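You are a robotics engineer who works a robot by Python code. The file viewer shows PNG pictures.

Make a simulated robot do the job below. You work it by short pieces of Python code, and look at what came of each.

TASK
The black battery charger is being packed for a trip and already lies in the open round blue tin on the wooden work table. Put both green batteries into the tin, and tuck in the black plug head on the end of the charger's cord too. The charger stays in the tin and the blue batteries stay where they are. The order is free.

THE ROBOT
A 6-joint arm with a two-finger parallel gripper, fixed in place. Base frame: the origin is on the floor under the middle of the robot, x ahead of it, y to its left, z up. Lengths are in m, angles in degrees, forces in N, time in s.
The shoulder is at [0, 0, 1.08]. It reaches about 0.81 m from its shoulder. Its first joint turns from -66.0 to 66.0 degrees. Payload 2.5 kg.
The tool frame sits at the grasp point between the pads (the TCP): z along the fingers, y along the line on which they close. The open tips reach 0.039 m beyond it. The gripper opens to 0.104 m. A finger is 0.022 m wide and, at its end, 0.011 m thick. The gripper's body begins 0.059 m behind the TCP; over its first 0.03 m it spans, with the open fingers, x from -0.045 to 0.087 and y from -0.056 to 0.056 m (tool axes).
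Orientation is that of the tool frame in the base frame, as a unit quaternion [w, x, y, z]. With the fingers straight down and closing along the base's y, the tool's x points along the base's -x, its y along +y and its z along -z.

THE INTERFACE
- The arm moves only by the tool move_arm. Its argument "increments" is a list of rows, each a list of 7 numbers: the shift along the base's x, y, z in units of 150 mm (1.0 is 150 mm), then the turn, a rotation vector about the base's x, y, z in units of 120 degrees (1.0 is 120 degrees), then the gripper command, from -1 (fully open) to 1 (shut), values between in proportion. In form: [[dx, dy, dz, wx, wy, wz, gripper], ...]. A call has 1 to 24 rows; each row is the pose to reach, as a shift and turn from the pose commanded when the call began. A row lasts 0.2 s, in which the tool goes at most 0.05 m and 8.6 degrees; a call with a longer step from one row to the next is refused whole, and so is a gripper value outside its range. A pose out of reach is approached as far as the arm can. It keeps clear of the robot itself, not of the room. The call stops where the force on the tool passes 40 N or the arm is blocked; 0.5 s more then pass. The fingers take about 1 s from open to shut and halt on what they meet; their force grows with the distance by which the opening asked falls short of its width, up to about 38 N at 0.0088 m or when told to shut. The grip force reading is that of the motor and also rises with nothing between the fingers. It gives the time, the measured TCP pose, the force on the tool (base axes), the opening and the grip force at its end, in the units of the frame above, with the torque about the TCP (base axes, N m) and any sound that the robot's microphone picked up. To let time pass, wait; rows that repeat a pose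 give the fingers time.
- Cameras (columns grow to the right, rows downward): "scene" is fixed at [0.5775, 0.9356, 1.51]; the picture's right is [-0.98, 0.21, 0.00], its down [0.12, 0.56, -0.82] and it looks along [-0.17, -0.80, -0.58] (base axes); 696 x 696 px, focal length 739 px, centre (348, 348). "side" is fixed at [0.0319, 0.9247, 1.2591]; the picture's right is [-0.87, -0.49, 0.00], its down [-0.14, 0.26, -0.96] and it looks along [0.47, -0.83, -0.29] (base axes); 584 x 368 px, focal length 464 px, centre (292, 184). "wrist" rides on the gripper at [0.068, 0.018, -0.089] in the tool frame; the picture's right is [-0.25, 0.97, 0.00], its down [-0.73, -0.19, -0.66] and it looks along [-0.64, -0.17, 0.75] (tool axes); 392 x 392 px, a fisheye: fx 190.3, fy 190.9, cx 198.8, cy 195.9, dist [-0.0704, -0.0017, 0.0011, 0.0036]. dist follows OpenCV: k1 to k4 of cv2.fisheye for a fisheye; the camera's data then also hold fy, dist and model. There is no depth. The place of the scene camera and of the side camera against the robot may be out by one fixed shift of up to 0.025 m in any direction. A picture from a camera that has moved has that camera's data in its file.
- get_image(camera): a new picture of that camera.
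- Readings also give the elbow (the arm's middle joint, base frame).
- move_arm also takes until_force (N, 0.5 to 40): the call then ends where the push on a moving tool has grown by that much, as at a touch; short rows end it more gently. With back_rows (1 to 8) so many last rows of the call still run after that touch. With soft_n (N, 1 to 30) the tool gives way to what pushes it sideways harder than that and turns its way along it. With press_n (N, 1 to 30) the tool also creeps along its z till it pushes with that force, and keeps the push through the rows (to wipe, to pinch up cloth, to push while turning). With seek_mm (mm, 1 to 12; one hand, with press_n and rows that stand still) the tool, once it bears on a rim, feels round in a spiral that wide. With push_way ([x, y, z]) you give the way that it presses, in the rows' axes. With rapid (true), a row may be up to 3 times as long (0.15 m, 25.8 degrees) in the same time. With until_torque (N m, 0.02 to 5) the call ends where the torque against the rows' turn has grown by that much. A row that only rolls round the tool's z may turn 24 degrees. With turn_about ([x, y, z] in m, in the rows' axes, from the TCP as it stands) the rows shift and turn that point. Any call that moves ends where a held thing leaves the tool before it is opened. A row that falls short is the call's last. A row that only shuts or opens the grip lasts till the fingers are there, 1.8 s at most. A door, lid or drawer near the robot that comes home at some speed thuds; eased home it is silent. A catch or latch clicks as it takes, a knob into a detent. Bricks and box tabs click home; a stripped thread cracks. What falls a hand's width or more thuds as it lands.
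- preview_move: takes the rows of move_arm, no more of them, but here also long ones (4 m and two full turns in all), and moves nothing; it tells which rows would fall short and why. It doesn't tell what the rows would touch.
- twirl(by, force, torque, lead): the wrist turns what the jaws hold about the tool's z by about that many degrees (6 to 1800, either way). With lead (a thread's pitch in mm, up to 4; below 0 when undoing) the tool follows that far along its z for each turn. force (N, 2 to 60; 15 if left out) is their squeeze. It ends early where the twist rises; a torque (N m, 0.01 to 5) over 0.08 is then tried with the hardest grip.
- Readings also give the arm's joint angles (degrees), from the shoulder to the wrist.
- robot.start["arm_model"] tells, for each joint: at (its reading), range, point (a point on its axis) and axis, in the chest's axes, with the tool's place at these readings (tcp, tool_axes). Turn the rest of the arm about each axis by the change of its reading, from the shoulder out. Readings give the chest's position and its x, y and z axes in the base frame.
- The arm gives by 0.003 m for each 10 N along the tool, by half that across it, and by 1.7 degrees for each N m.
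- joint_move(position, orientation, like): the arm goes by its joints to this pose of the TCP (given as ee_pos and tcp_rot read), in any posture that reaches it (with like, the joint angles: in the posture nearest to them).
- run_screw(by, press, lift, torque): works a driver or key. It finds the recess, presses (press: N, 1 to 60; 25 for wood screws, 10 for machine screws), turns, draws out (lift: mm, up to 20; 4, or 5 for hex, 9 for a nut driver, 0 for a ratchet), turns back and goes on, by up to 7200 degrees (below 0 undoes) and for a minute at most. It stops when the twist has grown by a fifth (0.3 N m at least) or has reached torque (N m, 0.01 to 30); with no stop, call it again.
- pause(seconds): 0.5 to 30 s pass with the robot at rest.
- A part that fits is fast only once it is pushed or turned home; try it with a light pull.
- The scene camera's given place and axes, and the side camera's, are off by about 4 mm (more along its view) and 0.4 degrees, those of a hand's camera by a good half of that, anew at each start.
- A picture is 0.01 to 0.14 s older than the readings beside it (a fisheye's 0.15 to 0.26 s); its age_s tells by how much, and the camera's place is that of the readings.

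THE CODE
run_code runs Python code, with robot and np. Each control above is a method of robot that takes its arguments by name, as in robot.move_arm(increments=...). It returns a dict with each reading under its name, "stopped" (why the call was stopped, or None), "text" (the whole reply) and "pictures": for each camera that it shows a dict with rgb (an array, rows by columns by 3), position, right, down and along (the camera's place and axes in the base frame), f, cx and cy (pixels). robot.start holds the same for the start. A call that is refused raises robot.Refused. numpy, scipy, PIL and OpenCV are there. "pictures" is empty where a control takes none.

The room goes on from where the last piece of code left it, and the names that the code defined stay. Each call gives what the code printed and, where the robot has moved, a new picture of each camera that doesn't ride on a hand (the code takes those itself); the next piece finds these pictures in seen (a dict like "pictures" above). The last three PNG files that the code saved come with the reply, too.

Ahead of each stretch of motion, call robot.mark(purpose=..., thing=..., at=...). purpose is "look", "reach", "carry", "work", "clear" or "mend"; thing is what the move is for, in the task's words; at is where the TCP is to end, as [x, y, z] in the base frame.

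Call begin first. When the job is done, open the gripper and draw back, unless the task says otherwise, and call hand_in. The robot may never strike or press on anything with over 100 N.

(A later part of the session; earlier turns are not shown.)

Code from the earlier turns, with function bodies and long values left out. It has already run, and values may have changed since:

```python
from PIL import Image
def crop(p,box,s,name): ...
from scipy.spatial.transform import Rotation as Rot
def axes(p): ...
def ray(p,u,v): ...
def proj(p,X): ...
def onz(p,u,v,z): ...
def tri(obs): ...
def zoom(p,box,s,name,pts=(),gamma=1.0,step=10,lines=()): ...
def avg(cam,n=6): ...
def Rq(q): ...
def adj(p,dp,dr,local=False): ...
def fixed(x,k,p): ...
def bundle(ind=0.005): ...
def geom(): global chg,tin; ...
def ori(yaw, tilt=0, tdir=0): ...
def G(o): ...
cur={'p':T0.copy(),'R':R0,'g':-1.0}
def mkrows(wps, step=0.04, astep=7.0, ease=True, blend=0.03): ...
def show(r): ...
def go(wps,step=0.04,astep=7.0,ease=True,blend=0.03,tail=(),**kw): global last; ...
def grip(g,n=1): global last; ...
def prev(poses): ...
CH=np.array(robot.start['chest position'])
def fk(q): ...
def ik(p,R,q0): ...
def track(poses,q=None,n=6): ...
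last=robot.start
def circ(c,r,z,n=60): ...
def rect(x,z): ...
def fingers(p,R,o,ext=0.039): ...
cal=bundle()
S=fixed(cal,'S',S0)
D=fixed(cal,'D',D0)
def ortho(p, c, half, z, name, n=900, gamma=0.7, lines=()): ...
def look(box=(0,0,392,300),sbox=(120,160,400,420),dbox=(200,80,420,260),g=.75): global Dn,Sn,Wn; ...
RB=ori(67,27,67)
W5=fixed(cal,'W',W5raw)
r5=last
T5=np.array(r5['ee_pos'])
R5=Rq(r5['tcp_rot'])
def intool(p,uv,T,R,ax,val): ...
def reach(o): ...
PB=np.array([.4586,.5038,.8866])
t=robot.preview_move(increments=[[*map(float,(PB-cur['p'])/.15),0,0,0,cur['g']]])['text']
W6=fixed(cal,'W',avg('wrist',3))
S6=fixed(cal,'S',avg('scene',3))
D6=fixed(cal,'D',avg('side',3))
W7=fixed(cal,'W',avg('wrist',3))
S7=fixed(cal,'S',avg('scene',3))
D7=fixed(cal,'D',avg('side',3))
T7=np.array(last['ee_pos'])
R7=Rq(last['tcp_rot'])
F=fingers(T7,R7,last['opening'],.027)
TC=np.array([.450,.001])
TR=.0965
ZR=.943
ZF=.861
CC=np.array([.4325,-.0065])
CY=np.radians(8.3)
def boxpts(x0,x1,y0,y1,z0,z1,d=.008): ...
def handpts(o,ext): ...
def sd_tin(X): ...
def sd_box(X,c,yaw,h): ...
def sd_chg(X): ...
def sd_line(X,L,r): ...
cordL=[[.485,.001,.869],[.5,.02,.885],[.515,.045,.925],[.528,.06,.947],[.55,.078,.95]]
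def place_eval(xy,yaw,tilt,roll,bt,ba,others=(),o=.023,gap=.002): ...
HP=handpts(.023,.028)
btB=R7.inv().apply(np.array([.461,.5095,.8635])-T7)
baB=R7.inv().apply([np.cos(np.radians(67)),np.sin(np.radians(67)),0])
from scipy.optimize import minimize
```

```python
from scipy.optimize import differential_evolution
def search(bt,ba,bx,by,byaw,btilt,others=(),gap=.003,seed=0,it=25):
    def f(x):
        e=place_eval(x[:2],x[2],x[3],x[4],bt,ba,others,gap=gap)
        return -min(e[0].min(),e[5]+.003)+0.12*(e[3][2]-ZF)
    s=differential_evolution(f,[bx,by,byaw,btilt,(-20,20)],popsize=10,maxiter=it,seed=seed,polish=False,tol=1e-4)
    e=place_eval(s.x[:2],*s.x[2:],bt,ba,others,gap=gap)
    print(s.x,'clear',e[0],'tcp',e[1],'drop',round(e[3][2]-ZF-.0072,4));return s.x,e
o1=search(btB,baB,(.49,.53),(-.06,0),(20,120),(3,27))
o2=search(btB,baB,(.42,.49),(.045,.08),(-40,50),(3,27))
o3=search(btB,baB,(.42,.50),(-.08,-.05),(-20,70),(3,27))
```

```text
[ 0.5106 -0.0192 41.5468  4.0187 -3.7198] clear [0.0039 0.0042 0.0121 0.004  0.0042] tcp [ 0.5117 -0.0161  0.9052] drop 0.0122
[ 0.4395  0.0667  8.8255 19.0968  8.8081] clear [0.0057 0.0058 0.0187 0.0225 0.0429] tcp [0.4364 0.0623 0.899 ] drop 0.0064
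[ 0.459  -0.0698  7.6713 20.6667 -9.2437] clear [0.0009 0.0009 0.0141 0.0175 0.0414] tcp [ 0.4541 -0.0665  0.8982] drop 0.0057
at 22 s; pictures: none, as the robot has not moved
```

```python
tilt,roll=13,-5
f=lambda x:-place_eval(x[:2]/100,x[2]*10,tilt,roll,btB,baB,gap=.003)[0].min()
s=minimize(f,[51.3,-1.9,5.5],method='Nelder-Mead',options=dict(maxfev=200,initial_simplex=[[51.3,-1.9,5.5],[51.6,-1.9,5.5],[51.3,-1.4,5.5],[51.3,-1.9,6.2]]))
eB=place_eval(s.x[:2]/100,s.x[2]*10,tilt,roll,btB,baB,gap=.003);print(s.x,eB[0],eB[1],eB[5])
PLB,RLB=eB[1],eB[2]
path=[([.448,.478,.975],RB),([.49,.17,1.02],RLB),(np.r_[PLB[:2],1.02],RLB),(np.r_[PLB[:2],.975],RLB)]
print([(q.round(0).tolist(),round(e,4)) for q,e in track(path+[(PLB,RLB)])])
robot.mark(purpose="carry",thing="first green battery",at=[round(float(v),4) for v in PLB])
go([(p,R,None) for p,R in path],step=0.038,blend=0.035)
look(sbox=(200,160,400,400),dbox=(240,80,420,260))
def capsule(c,a): return [c-.025*a,c+.025*a]
zoom(Wn,(0,0,392,300),3,'a.png',step=20,gamma=.7,lines=[circ(TC,TR+.001,ZR),circ(TC,TR,ZF),rect(np.r_[CC,CY,.106,.082],ZF+.018),capsule(eB[3],eB[4])])
```

```text
[51.3244 -1.7407  5.4842] [0.003  0.003  0.0128 0.003  0.003 ] [ 0.5109 -0.017   0.9019] 0.009235431728490617
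[([-44.0, 61.0, 0.0, 47.0, -1.0, 56.0, -46.0], np.float64(0.0)), ([-18.0, 37.0, 0.0, 82.0, -10.0, 56.0, -56.0], np.float64(0.0)), ([6.0, 37.0, 0.0, 81.0, -5.0, 60.0, -83.0], np.float64(0.0)), ([6.0, 41.0, 0.0, 85.0, -1.0, 52.0, -83.0], np.float64(0.0)), ([6.0, 48.0, 0.0, 88.0, 6.0, 40.0, -84.0], np.float64(0.0))]
{'stopped': 'stopped in row 5: the held thing left the tool; the commanded pose is now the measured one', 'clock': 22.9, 'ee_pos': [0.4575, 0.418, 0.9843], 'tcp_rot': [0.183, -0.527, 0.823, 0.106], 'force': [-0.7, -0.2, -0.4], 'moment': [0.0, 0.03, -0.01], 'opening': 0.0049, 'gripper_force': 0.0, 'joint angles': [-39.3, 53.2, 0.0, 60.2, -0.1, 52.2, -47.5]}
  > joints allow a turn about the tool's z of: [220.0, -120.0]
  > stopped in row 5: the held thing left the tool; the commanded pose is now the measured one
at 23 s; pictures: scene, side, b.png, c.png, a.png
```

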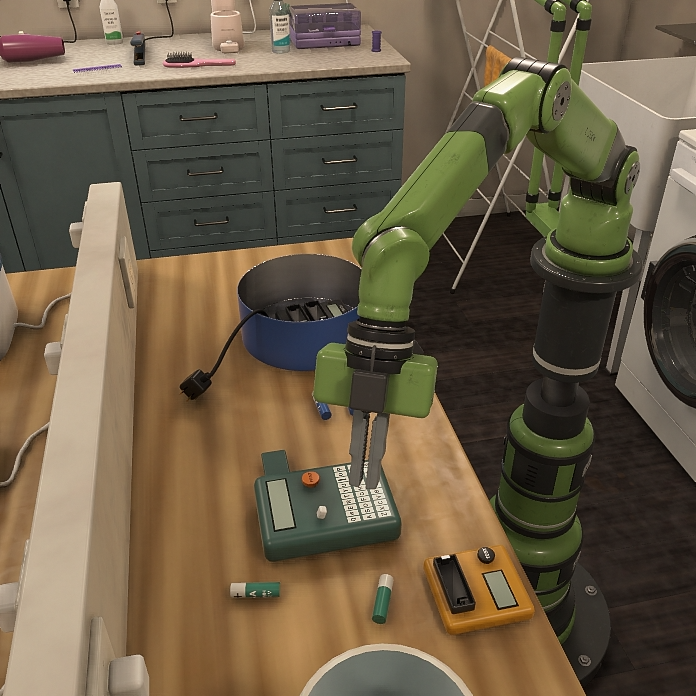

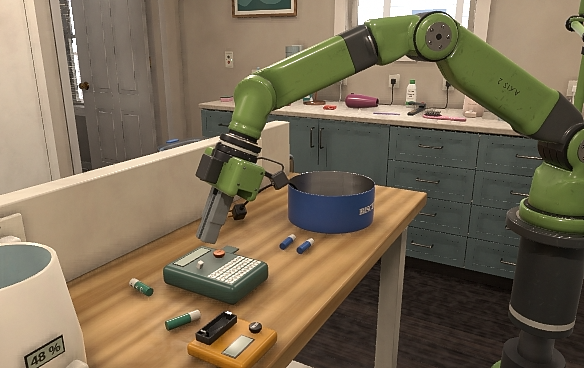

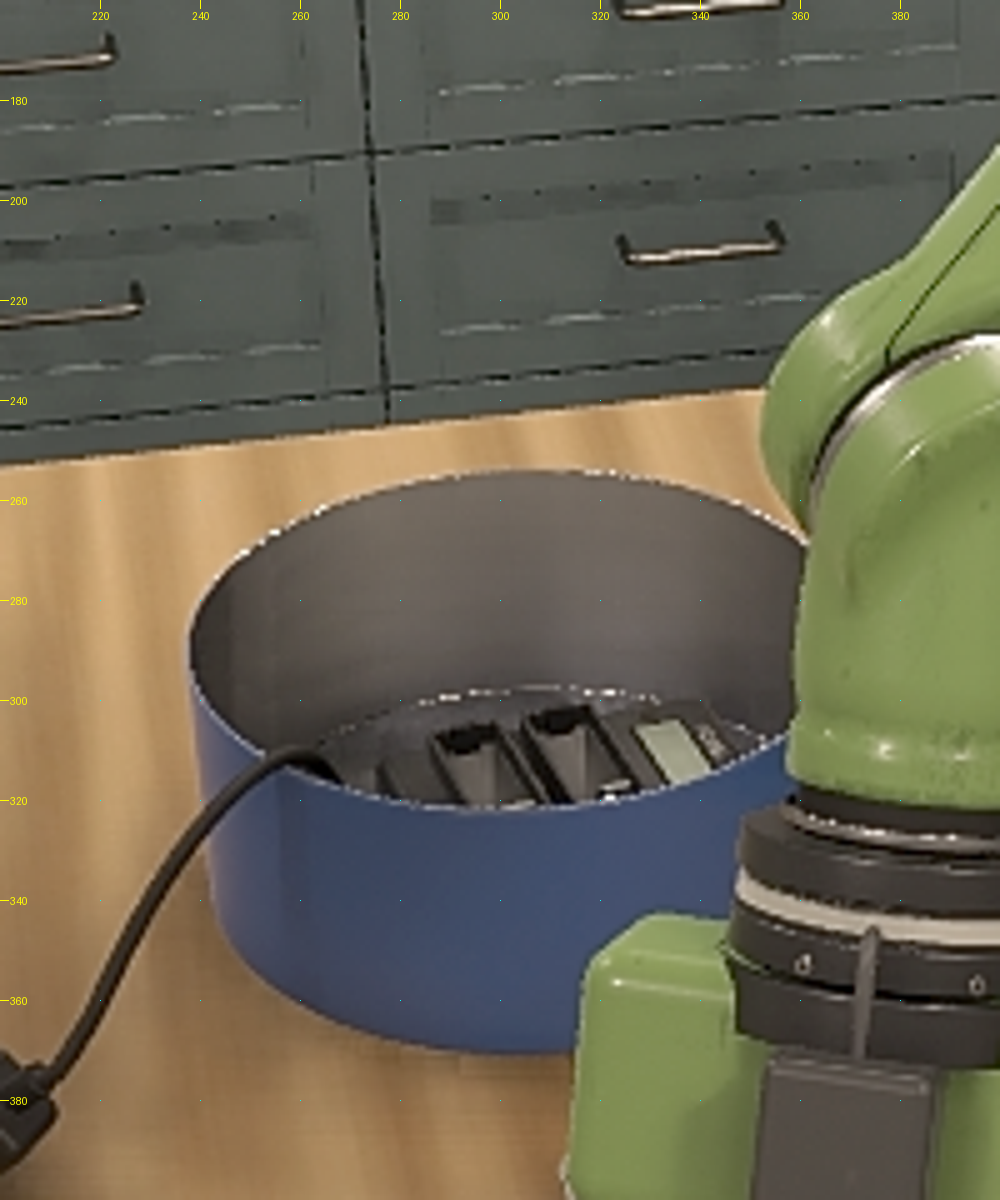

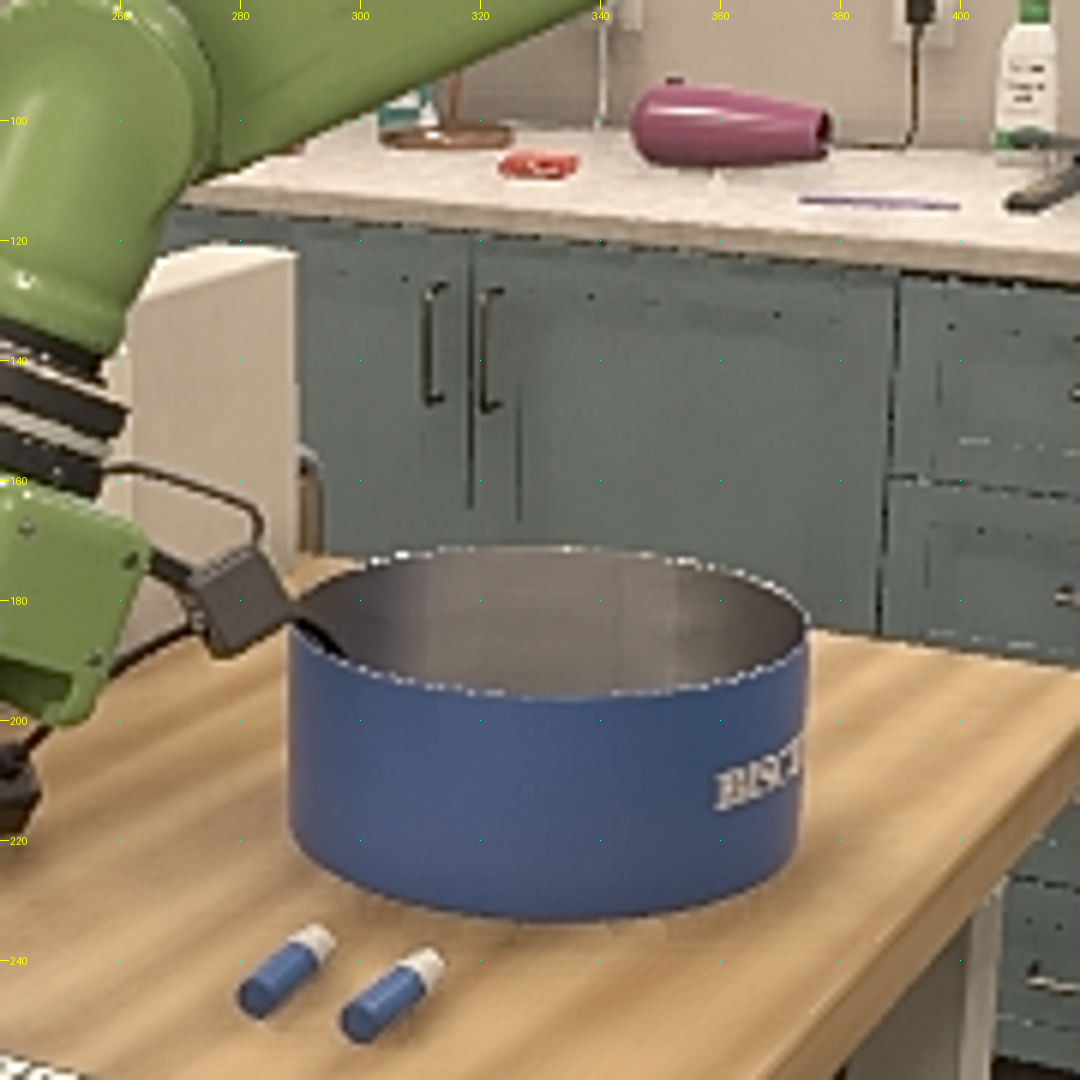

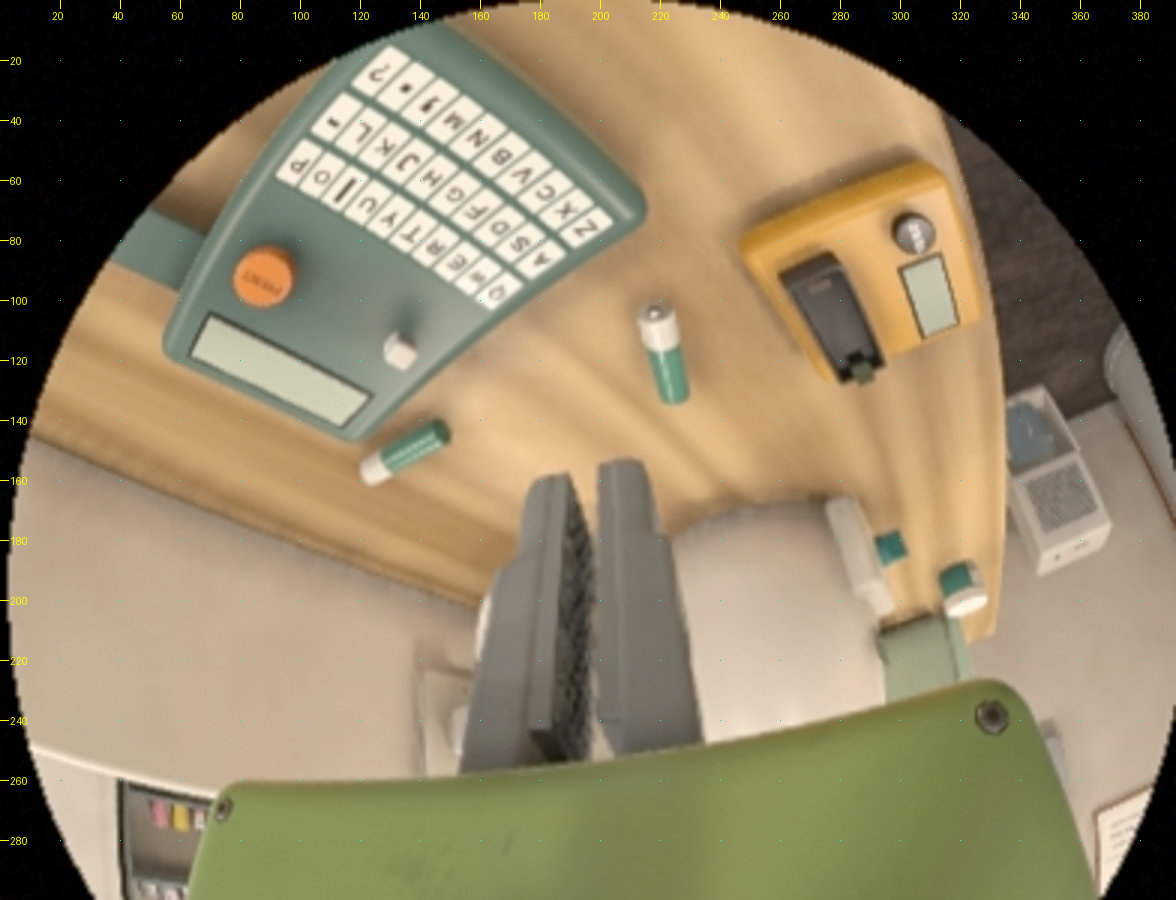

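```python
T8=np.array(last['ee_pos']);R8=Rq(last['tcp_rot']);W8,S8,D8=Wn,Sn,Dn
print('tip .024',intool(W5,(212.7,149.7),T5,R5,0,.011),intool(W5,(176,157.7),T5,R5,0,.011))
print('tip .015',intool(W5,(205,152),T5,R5,0,.011))
print('tip .005',intool(W5,(199.3,155),T5,R5,0,.011),intool(W5,(189.5,157.3),T5,R5,0,.011))
print('cap before',tri([(W5,190.5,108),(W6,189.5,139),]), 'gA end',tri([(W5,101,150.3),(W8,147,143.3),(S,279.8,589.5),(D,149.5,292.3)]))
zoom(S8,(335,400,405,500),10,'a.png',lines=fingers(T8,R8,.0049,.023),gamma=.8)
zoom(D8,(155,180,255,340),7,'b.png',lines=fingers(T8,R8,.0049,.023),gamma=.8)
ortho(W8,(.46,.49),.05,.8637,'c.png')
print(onz(S8,378.7,619,.8637),onz(S8,387,579,.8637))
```

```text
tip .024 [0.011  0.0117 0.0265] [ 0.011  -0.0149  0.0274]
tip .015 [0.011  0.0062 0.0256]
tip .005 [0.011  0.0022 0.0231] [ 0.011  -0.0047  0.0231]
cap before (array([0.4523, 0.4905, 0.8595]), [array([1.4, 0. ]), array([-2.1, -0. ])]) gA end (array([0.5592, 0.4557, 0.8608]), [array([-2. , -2.1]), array([3.4, 1.3]), array([-2.8, -0.5]), array([ 0.6, -0.1])])
[0.4669 0.514  0.8637] [0.4469 0.4704 0.8637]
at 23 s; pictures: a.png, b.png, c.png
```

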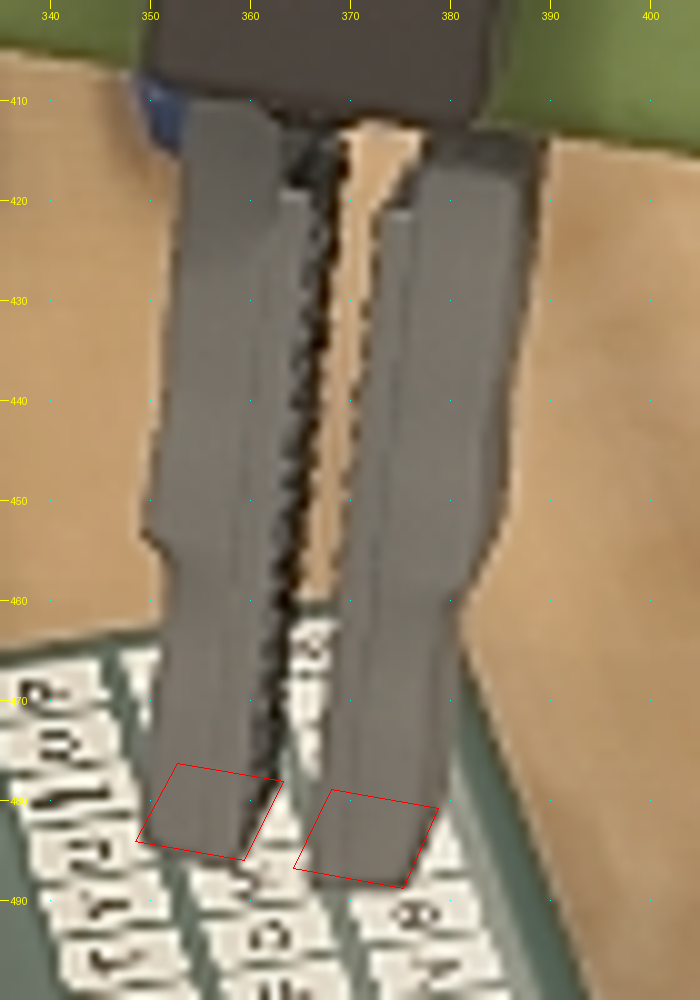

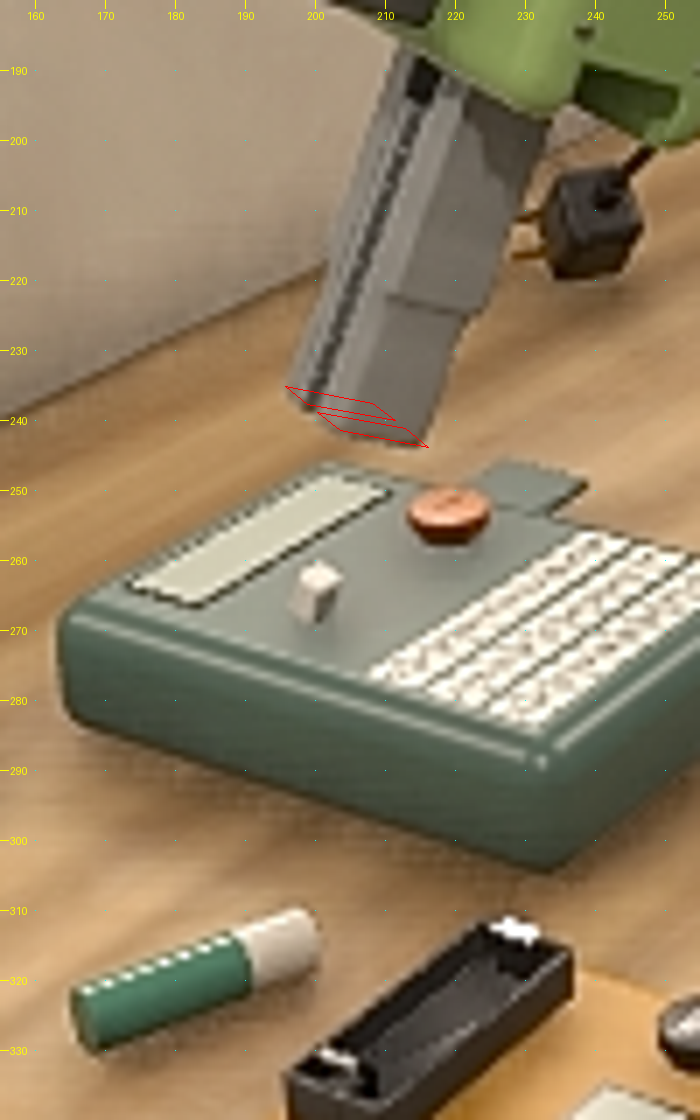

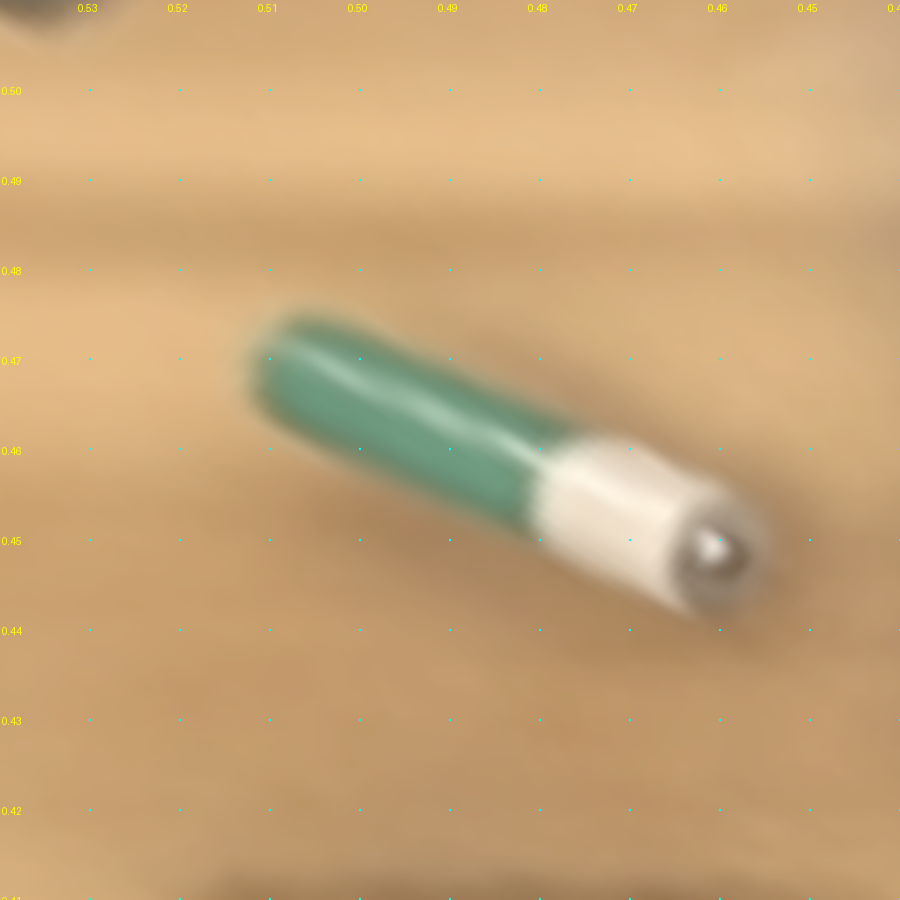

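```python
print(onz(D8,167.3,325,.8637),onz(D8,198.5,313.5,.8637))
BC=np.array([.4566,.4912]);yaw=64
h=np.array([np.cos(np.radians(yaw)),np.sin(np.radians(yaw))])
for tilt in(21,22,23,24,25,26):
    t=np.radians(tilt);RB=ori(yaw,tilt,yaw)
    PB=np.r_[BC-h*(.021*np.sin(t)-.003*np.cos(t)+.001),.8563+.0265*np.cos(t)+.011*np.sin(t)]
    w=np.linalg.norm(PB-.2085*RB.apply([0,0,1])-CH);print(tilt,PB,w)
    if w<.5945: break
prev([(PB+[0,0,.008],RB),(PB-[0,0,.006],RB)])
robot.mark(purpose="mend",thing="first green battery",at=[round(float(v),4) for v in PB])
go([(PB+np.r_[-.014*h,.05],RB,G(.027)),(PB+[0,0,.005],RB,G(.022))],step=0.024,blend=0.02)
if not last['stopped'] and last['force'][2]<3:
    go([(PB-[0,0,.007],RB,None)],step=0.002,ease=False,until_force=3)
def closeup(sb,db):
    global Wn,Sn,Dn
    Wn=fixed(cal,'W',avg('wrist',3));Sn=fixed(cal,'S',avg('scene',3));Dn=fixed(cal,'D',avg('side',3))
    F=fingers(last['ee_pos'],Rq(last['tcp_rot']),last['opening'],reach(last['opening']))
    zoom(Wn,(130,90,270,220),6,'a.png',lines=F,gamma=.8);zoom(Sn,sb,8,'b.png',lines=F,gamma=.8);zoom(Dn,db,9,'c.png',lines=F,gamma=.8)
closeup((340,550,430,640),(145,275,225,345))
```

```text
[0.4674 0.5123 0.8637] [0.4482 0.4679 0.8637]
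21 [0.4541 0.4861 0.885 ] 0.593641959477961
every row is in reach
{'stopped': None, 'clock': 24.8, 'ee_pos': [0.4532, 0.486, 0.8898], 'tcp_rot': [0.154, -0.519, 0.835, 0.096], 'force': [-0.3, 0.5, 0.4], 'moment': [0.0, -0.02, -0.02], 'opening': 0.0219, 'gripper_force': 0.1, 'joint angles': [-45.0, 75.9, 0.0, 30.4, -8.9, 63.3, -39.7]}
  > joints allow a turn about the tool's z of: [210.0, -130.0]
{'stopped': "stopped in row 5: the force on the tool changed by as much as was asked; the commanded pose now lies on the row's line, as far along as the tool got", 'clock': 26.2, 'ee_pos': [0.4536, 0.4863, 0.8864], 'tcp_rot': [0.154, -0.52, 0.835, 0.095], 'force': [-0.4, -0.7, 0.1], 'moment': [0.0, 0.02, 0.0], 'opening': 0.0219, 'gripper_force': 0.0, 'joint angles': [-44.9, 76.3, 0.0, 30.0, -8.9, 63.3, -39.8]}
  > joints allow a turn about the tool's z of: [210.0, -130.0]
  > stopped in row 5: the force on the tool changed by as much as was asked; the commanded pose now lies on the row's line, as far along as the tool got
at 26 s; pictures: scene, side, a.png, b.png, c.png
```

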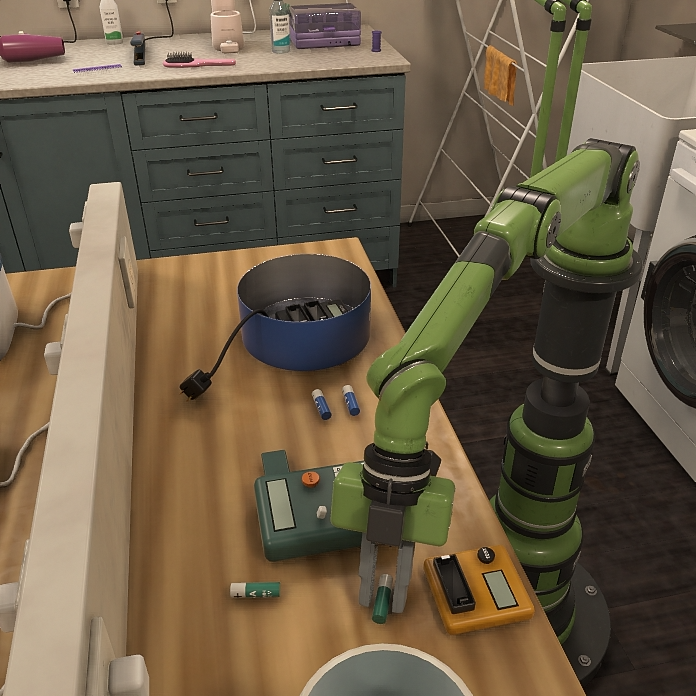

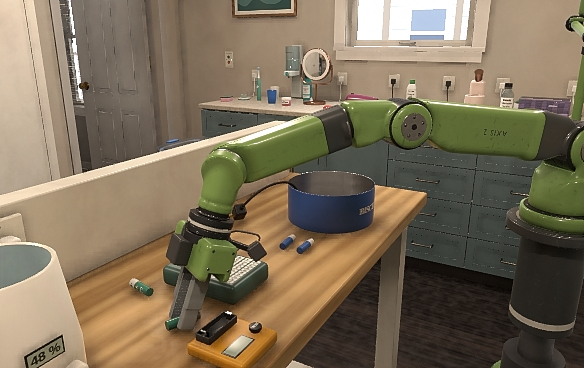

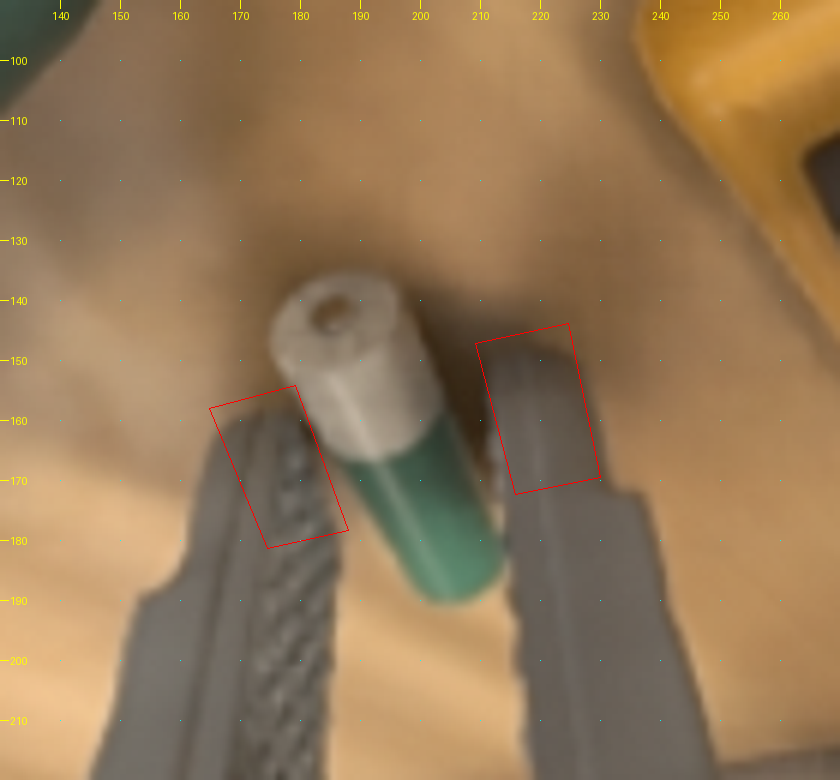

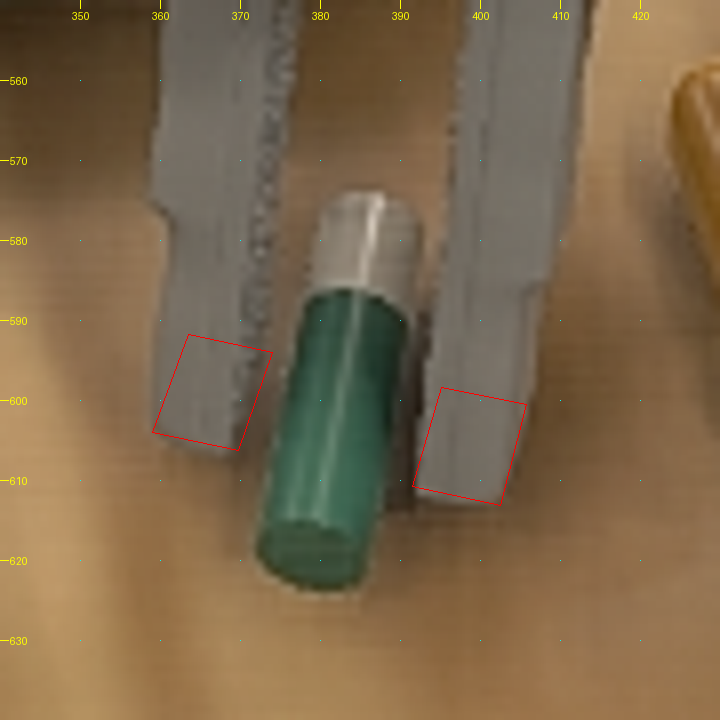

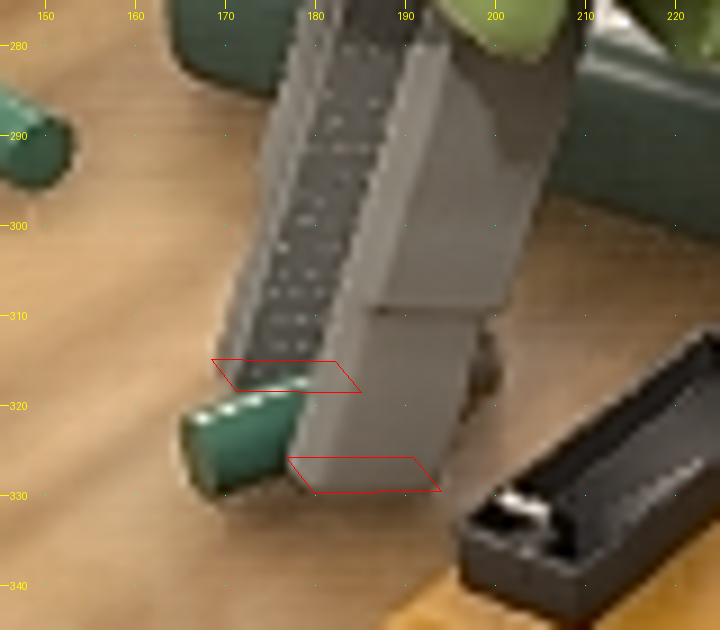

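```python
gB=G(0.0121)
robot.mark(purpose="mend",thing="first green battery",at=[0.4536,0.4863,0.885])
last=robot.move_arm(increments=[[0,0,dz/.15,0,0,0,gB] for dz in(-.0005,-.0011,-.0016,-.0016)]);show(last)
cur['p']=cur['p']+[0,0,-.0016];cur['g']=gB
Wa=fixed(cal,'W',avg('wrist',3));r9=last
if last['gripper_force']>6:
    robot.mark(purpose="carry",thing="first green battery",at=[0.511,-0.017,0.902])
    go([(cur['p']+[-.002,-.004,.02],RB,None)],step=0.009)
closeup((340,530,430,630),(145,265,225,345))
im=Image.new('RGB',(1200,600))
for i,w in enumerate((Wa,Wn)): im.paste(Image.fromarray(w['rgb']).crop((150,110,250,210)).resize((600,600),Image.BICUBIC),(600*i,0))
im.save('a.png')
```

```text
{'stopped': None, 'clock': 27.4, 'ee_pos': [0.4536, 0.4863, 0.8861], 'tcp_rot': [0.155, -0.52, 0.835, 0.096], 'force': [0.4, 0.6, 1.7], 'moment': [-0.03, -0.03, -0.02], 'opening': 0.0152, 'gripper_force': 7.9, 'joint angles': [-44.9, 76.3, 0.0, 30.1, -8.9, 63.2, -39.7]}
  > joints allow a turn about the tool's z of: [210.0, -130.0]
{'stopped': None, 'clock': 28.7, 'ee_pos': [0.4509, 0.484, 0.9063], 'tcp_rot': [0.156, -0.521, 0.833, 0.098], 'force': [-0.2, -1.1, 0.3], 'moment': [-0.03, 0.06, 0.02], 'opening': 0.0152, 'gripper_force': 7.7, 'joint angles': [-44.7, 72.5, 0.0, 34.5, -8.1, 62.2, -40.2]}
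  > joints allow a turn about the tool's z of: [210.0, -130.0]
at 29 s; pictures: scene, side, b.png, c.png, a.png
```

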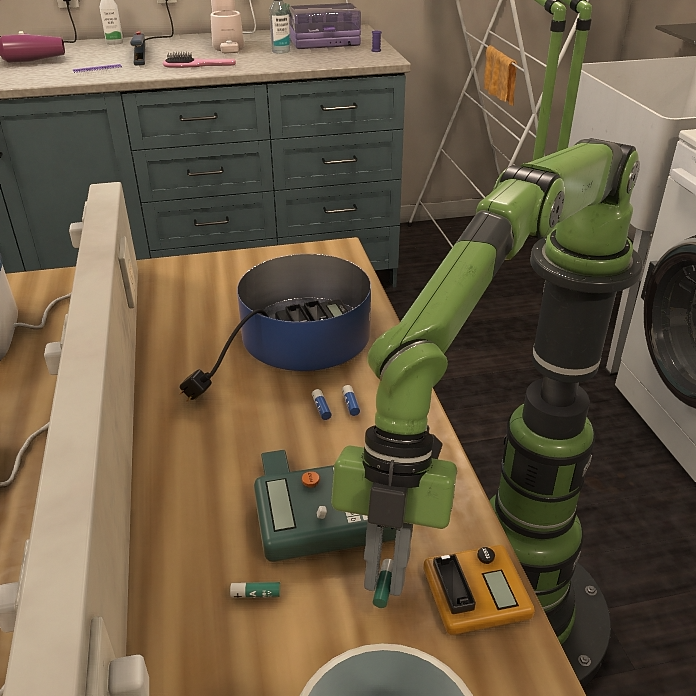

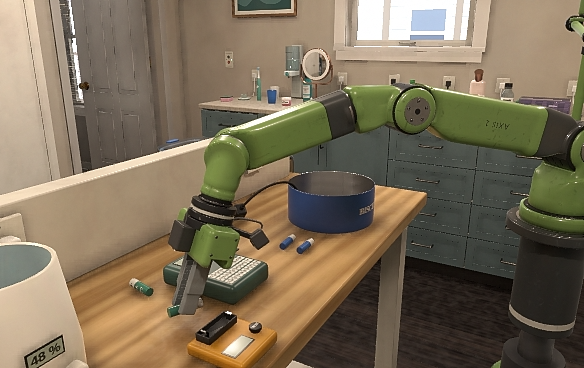

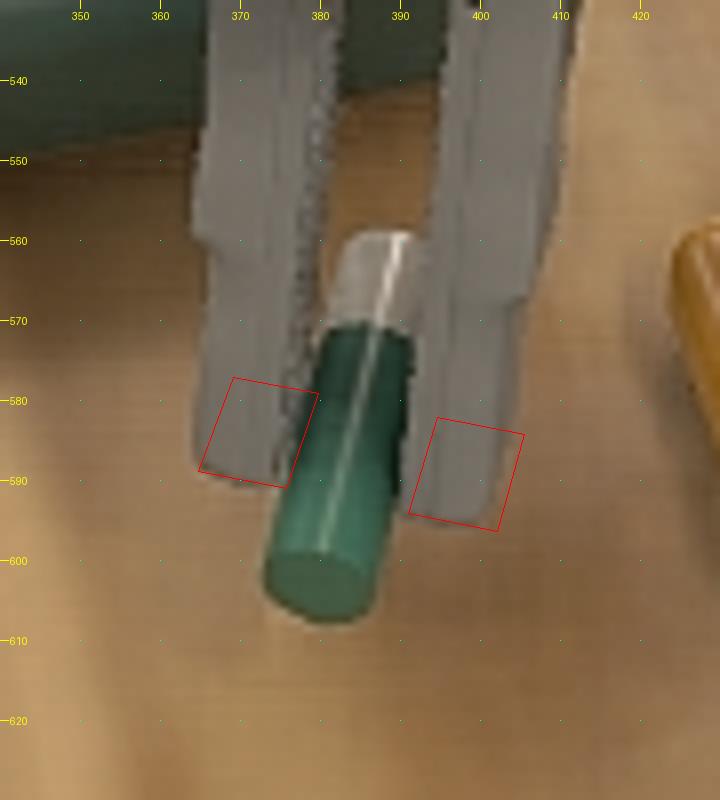

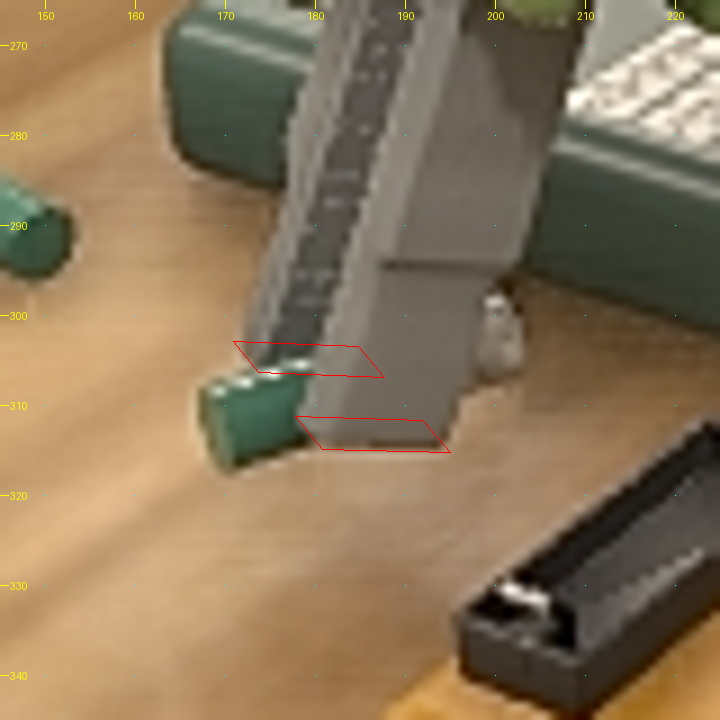

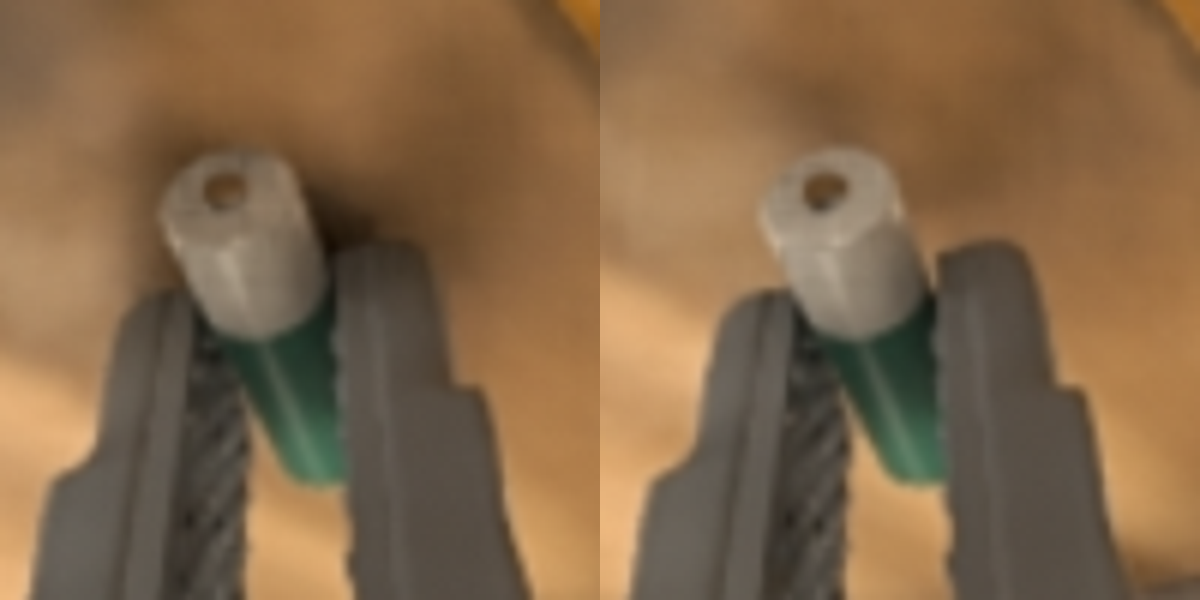

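```python
T9=np.array(r9['ee_pos']);R9=Rq(r9['tcp_rot'])
ZT=.8575;ZF=.8617
btB=R9.inv().apply(np.r_[BC,ZT+.0072]-T9);btB[1]=0;baB=R9.inv().apply([*h,0]);print(btB,baB)
HP=handpts(.023,.027)
tilt,roll=9,-5
f=lambda x:-place_eval(x[:2]/100,x[2]*10,tilt,roll,btB,baB,gap=.003)[0].min()
s=minimize(f,[51.3,-1.9,5.5],method='Nelder-Mead',options=dict(maxfev=200,initial_simplex=[[51.3,-1.9,5.5],[51.6,-1.9,5.5],[51.3,-1.4,5.5],[51.3,-1.9,6.2]]))
eB=place_eval(s.x[:2]/100,s.x[2]*10,tilt,roll,btB,baB,gap=.003);print(s.x,eB[0],eB[1],eB[5])
PLB,RLB=eB[1],eB[2]
path=[([.447,.465,.965],RB),([.49,.17,1.015],RLB),(np.r_[PLB[:2],1.015],RLB),(np.r_[PLB[:2],.975],RLB)]
robot.mark(purpose="carry",thing="first green battery",at=[round(float(v),4) for v in PLB])
go([(p,R,None) for p,R in path],step=0.033,blend=0.035)
look(sbox=(200,160,400,400),dbox=(240,80,420,260))
zoom(Wn,(0,0,392,300),3,'a.png',step=20,gamma=.7,lines=[circ(TC,TR+.001,ZR),circ(TC,TR,ZF),rect(np.r_[CC,CY,.106,.082],ZF+.018),capsule(eB[3],eB[4])])
```

```text
[0.0023 0.     0.022 ] [-0.9336  0.0032  0.3584]
[51.4041 -1.571   5.2687] [0.003  0.003  0.0113 0.003  0.003 ] [ 0.5118 -0.0155  0.899 ] 0.006938237658298596
{'stopped': None, 'clock': 33.0, 'ee_pos': [0.5119, -0.0153, 0.9744], 'tcp_rot': [0.092, -0.445, 0.891, -0.001], 'force': [0.2, 0.9, 0.0], 'moment': [-0.02, -0.02, -0.02], 'opening': 0.0152, 'gripper_force': 8.0, 'joint angles': [3.9, 41.6, 0.0, 82.7, -7.4, 54.6, -75.8]}
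  > joints allow a turn about the tool's z of: [240.0, -90.0]
at 33 s; pictures: scene, side, b.png, c.png, a.png
```

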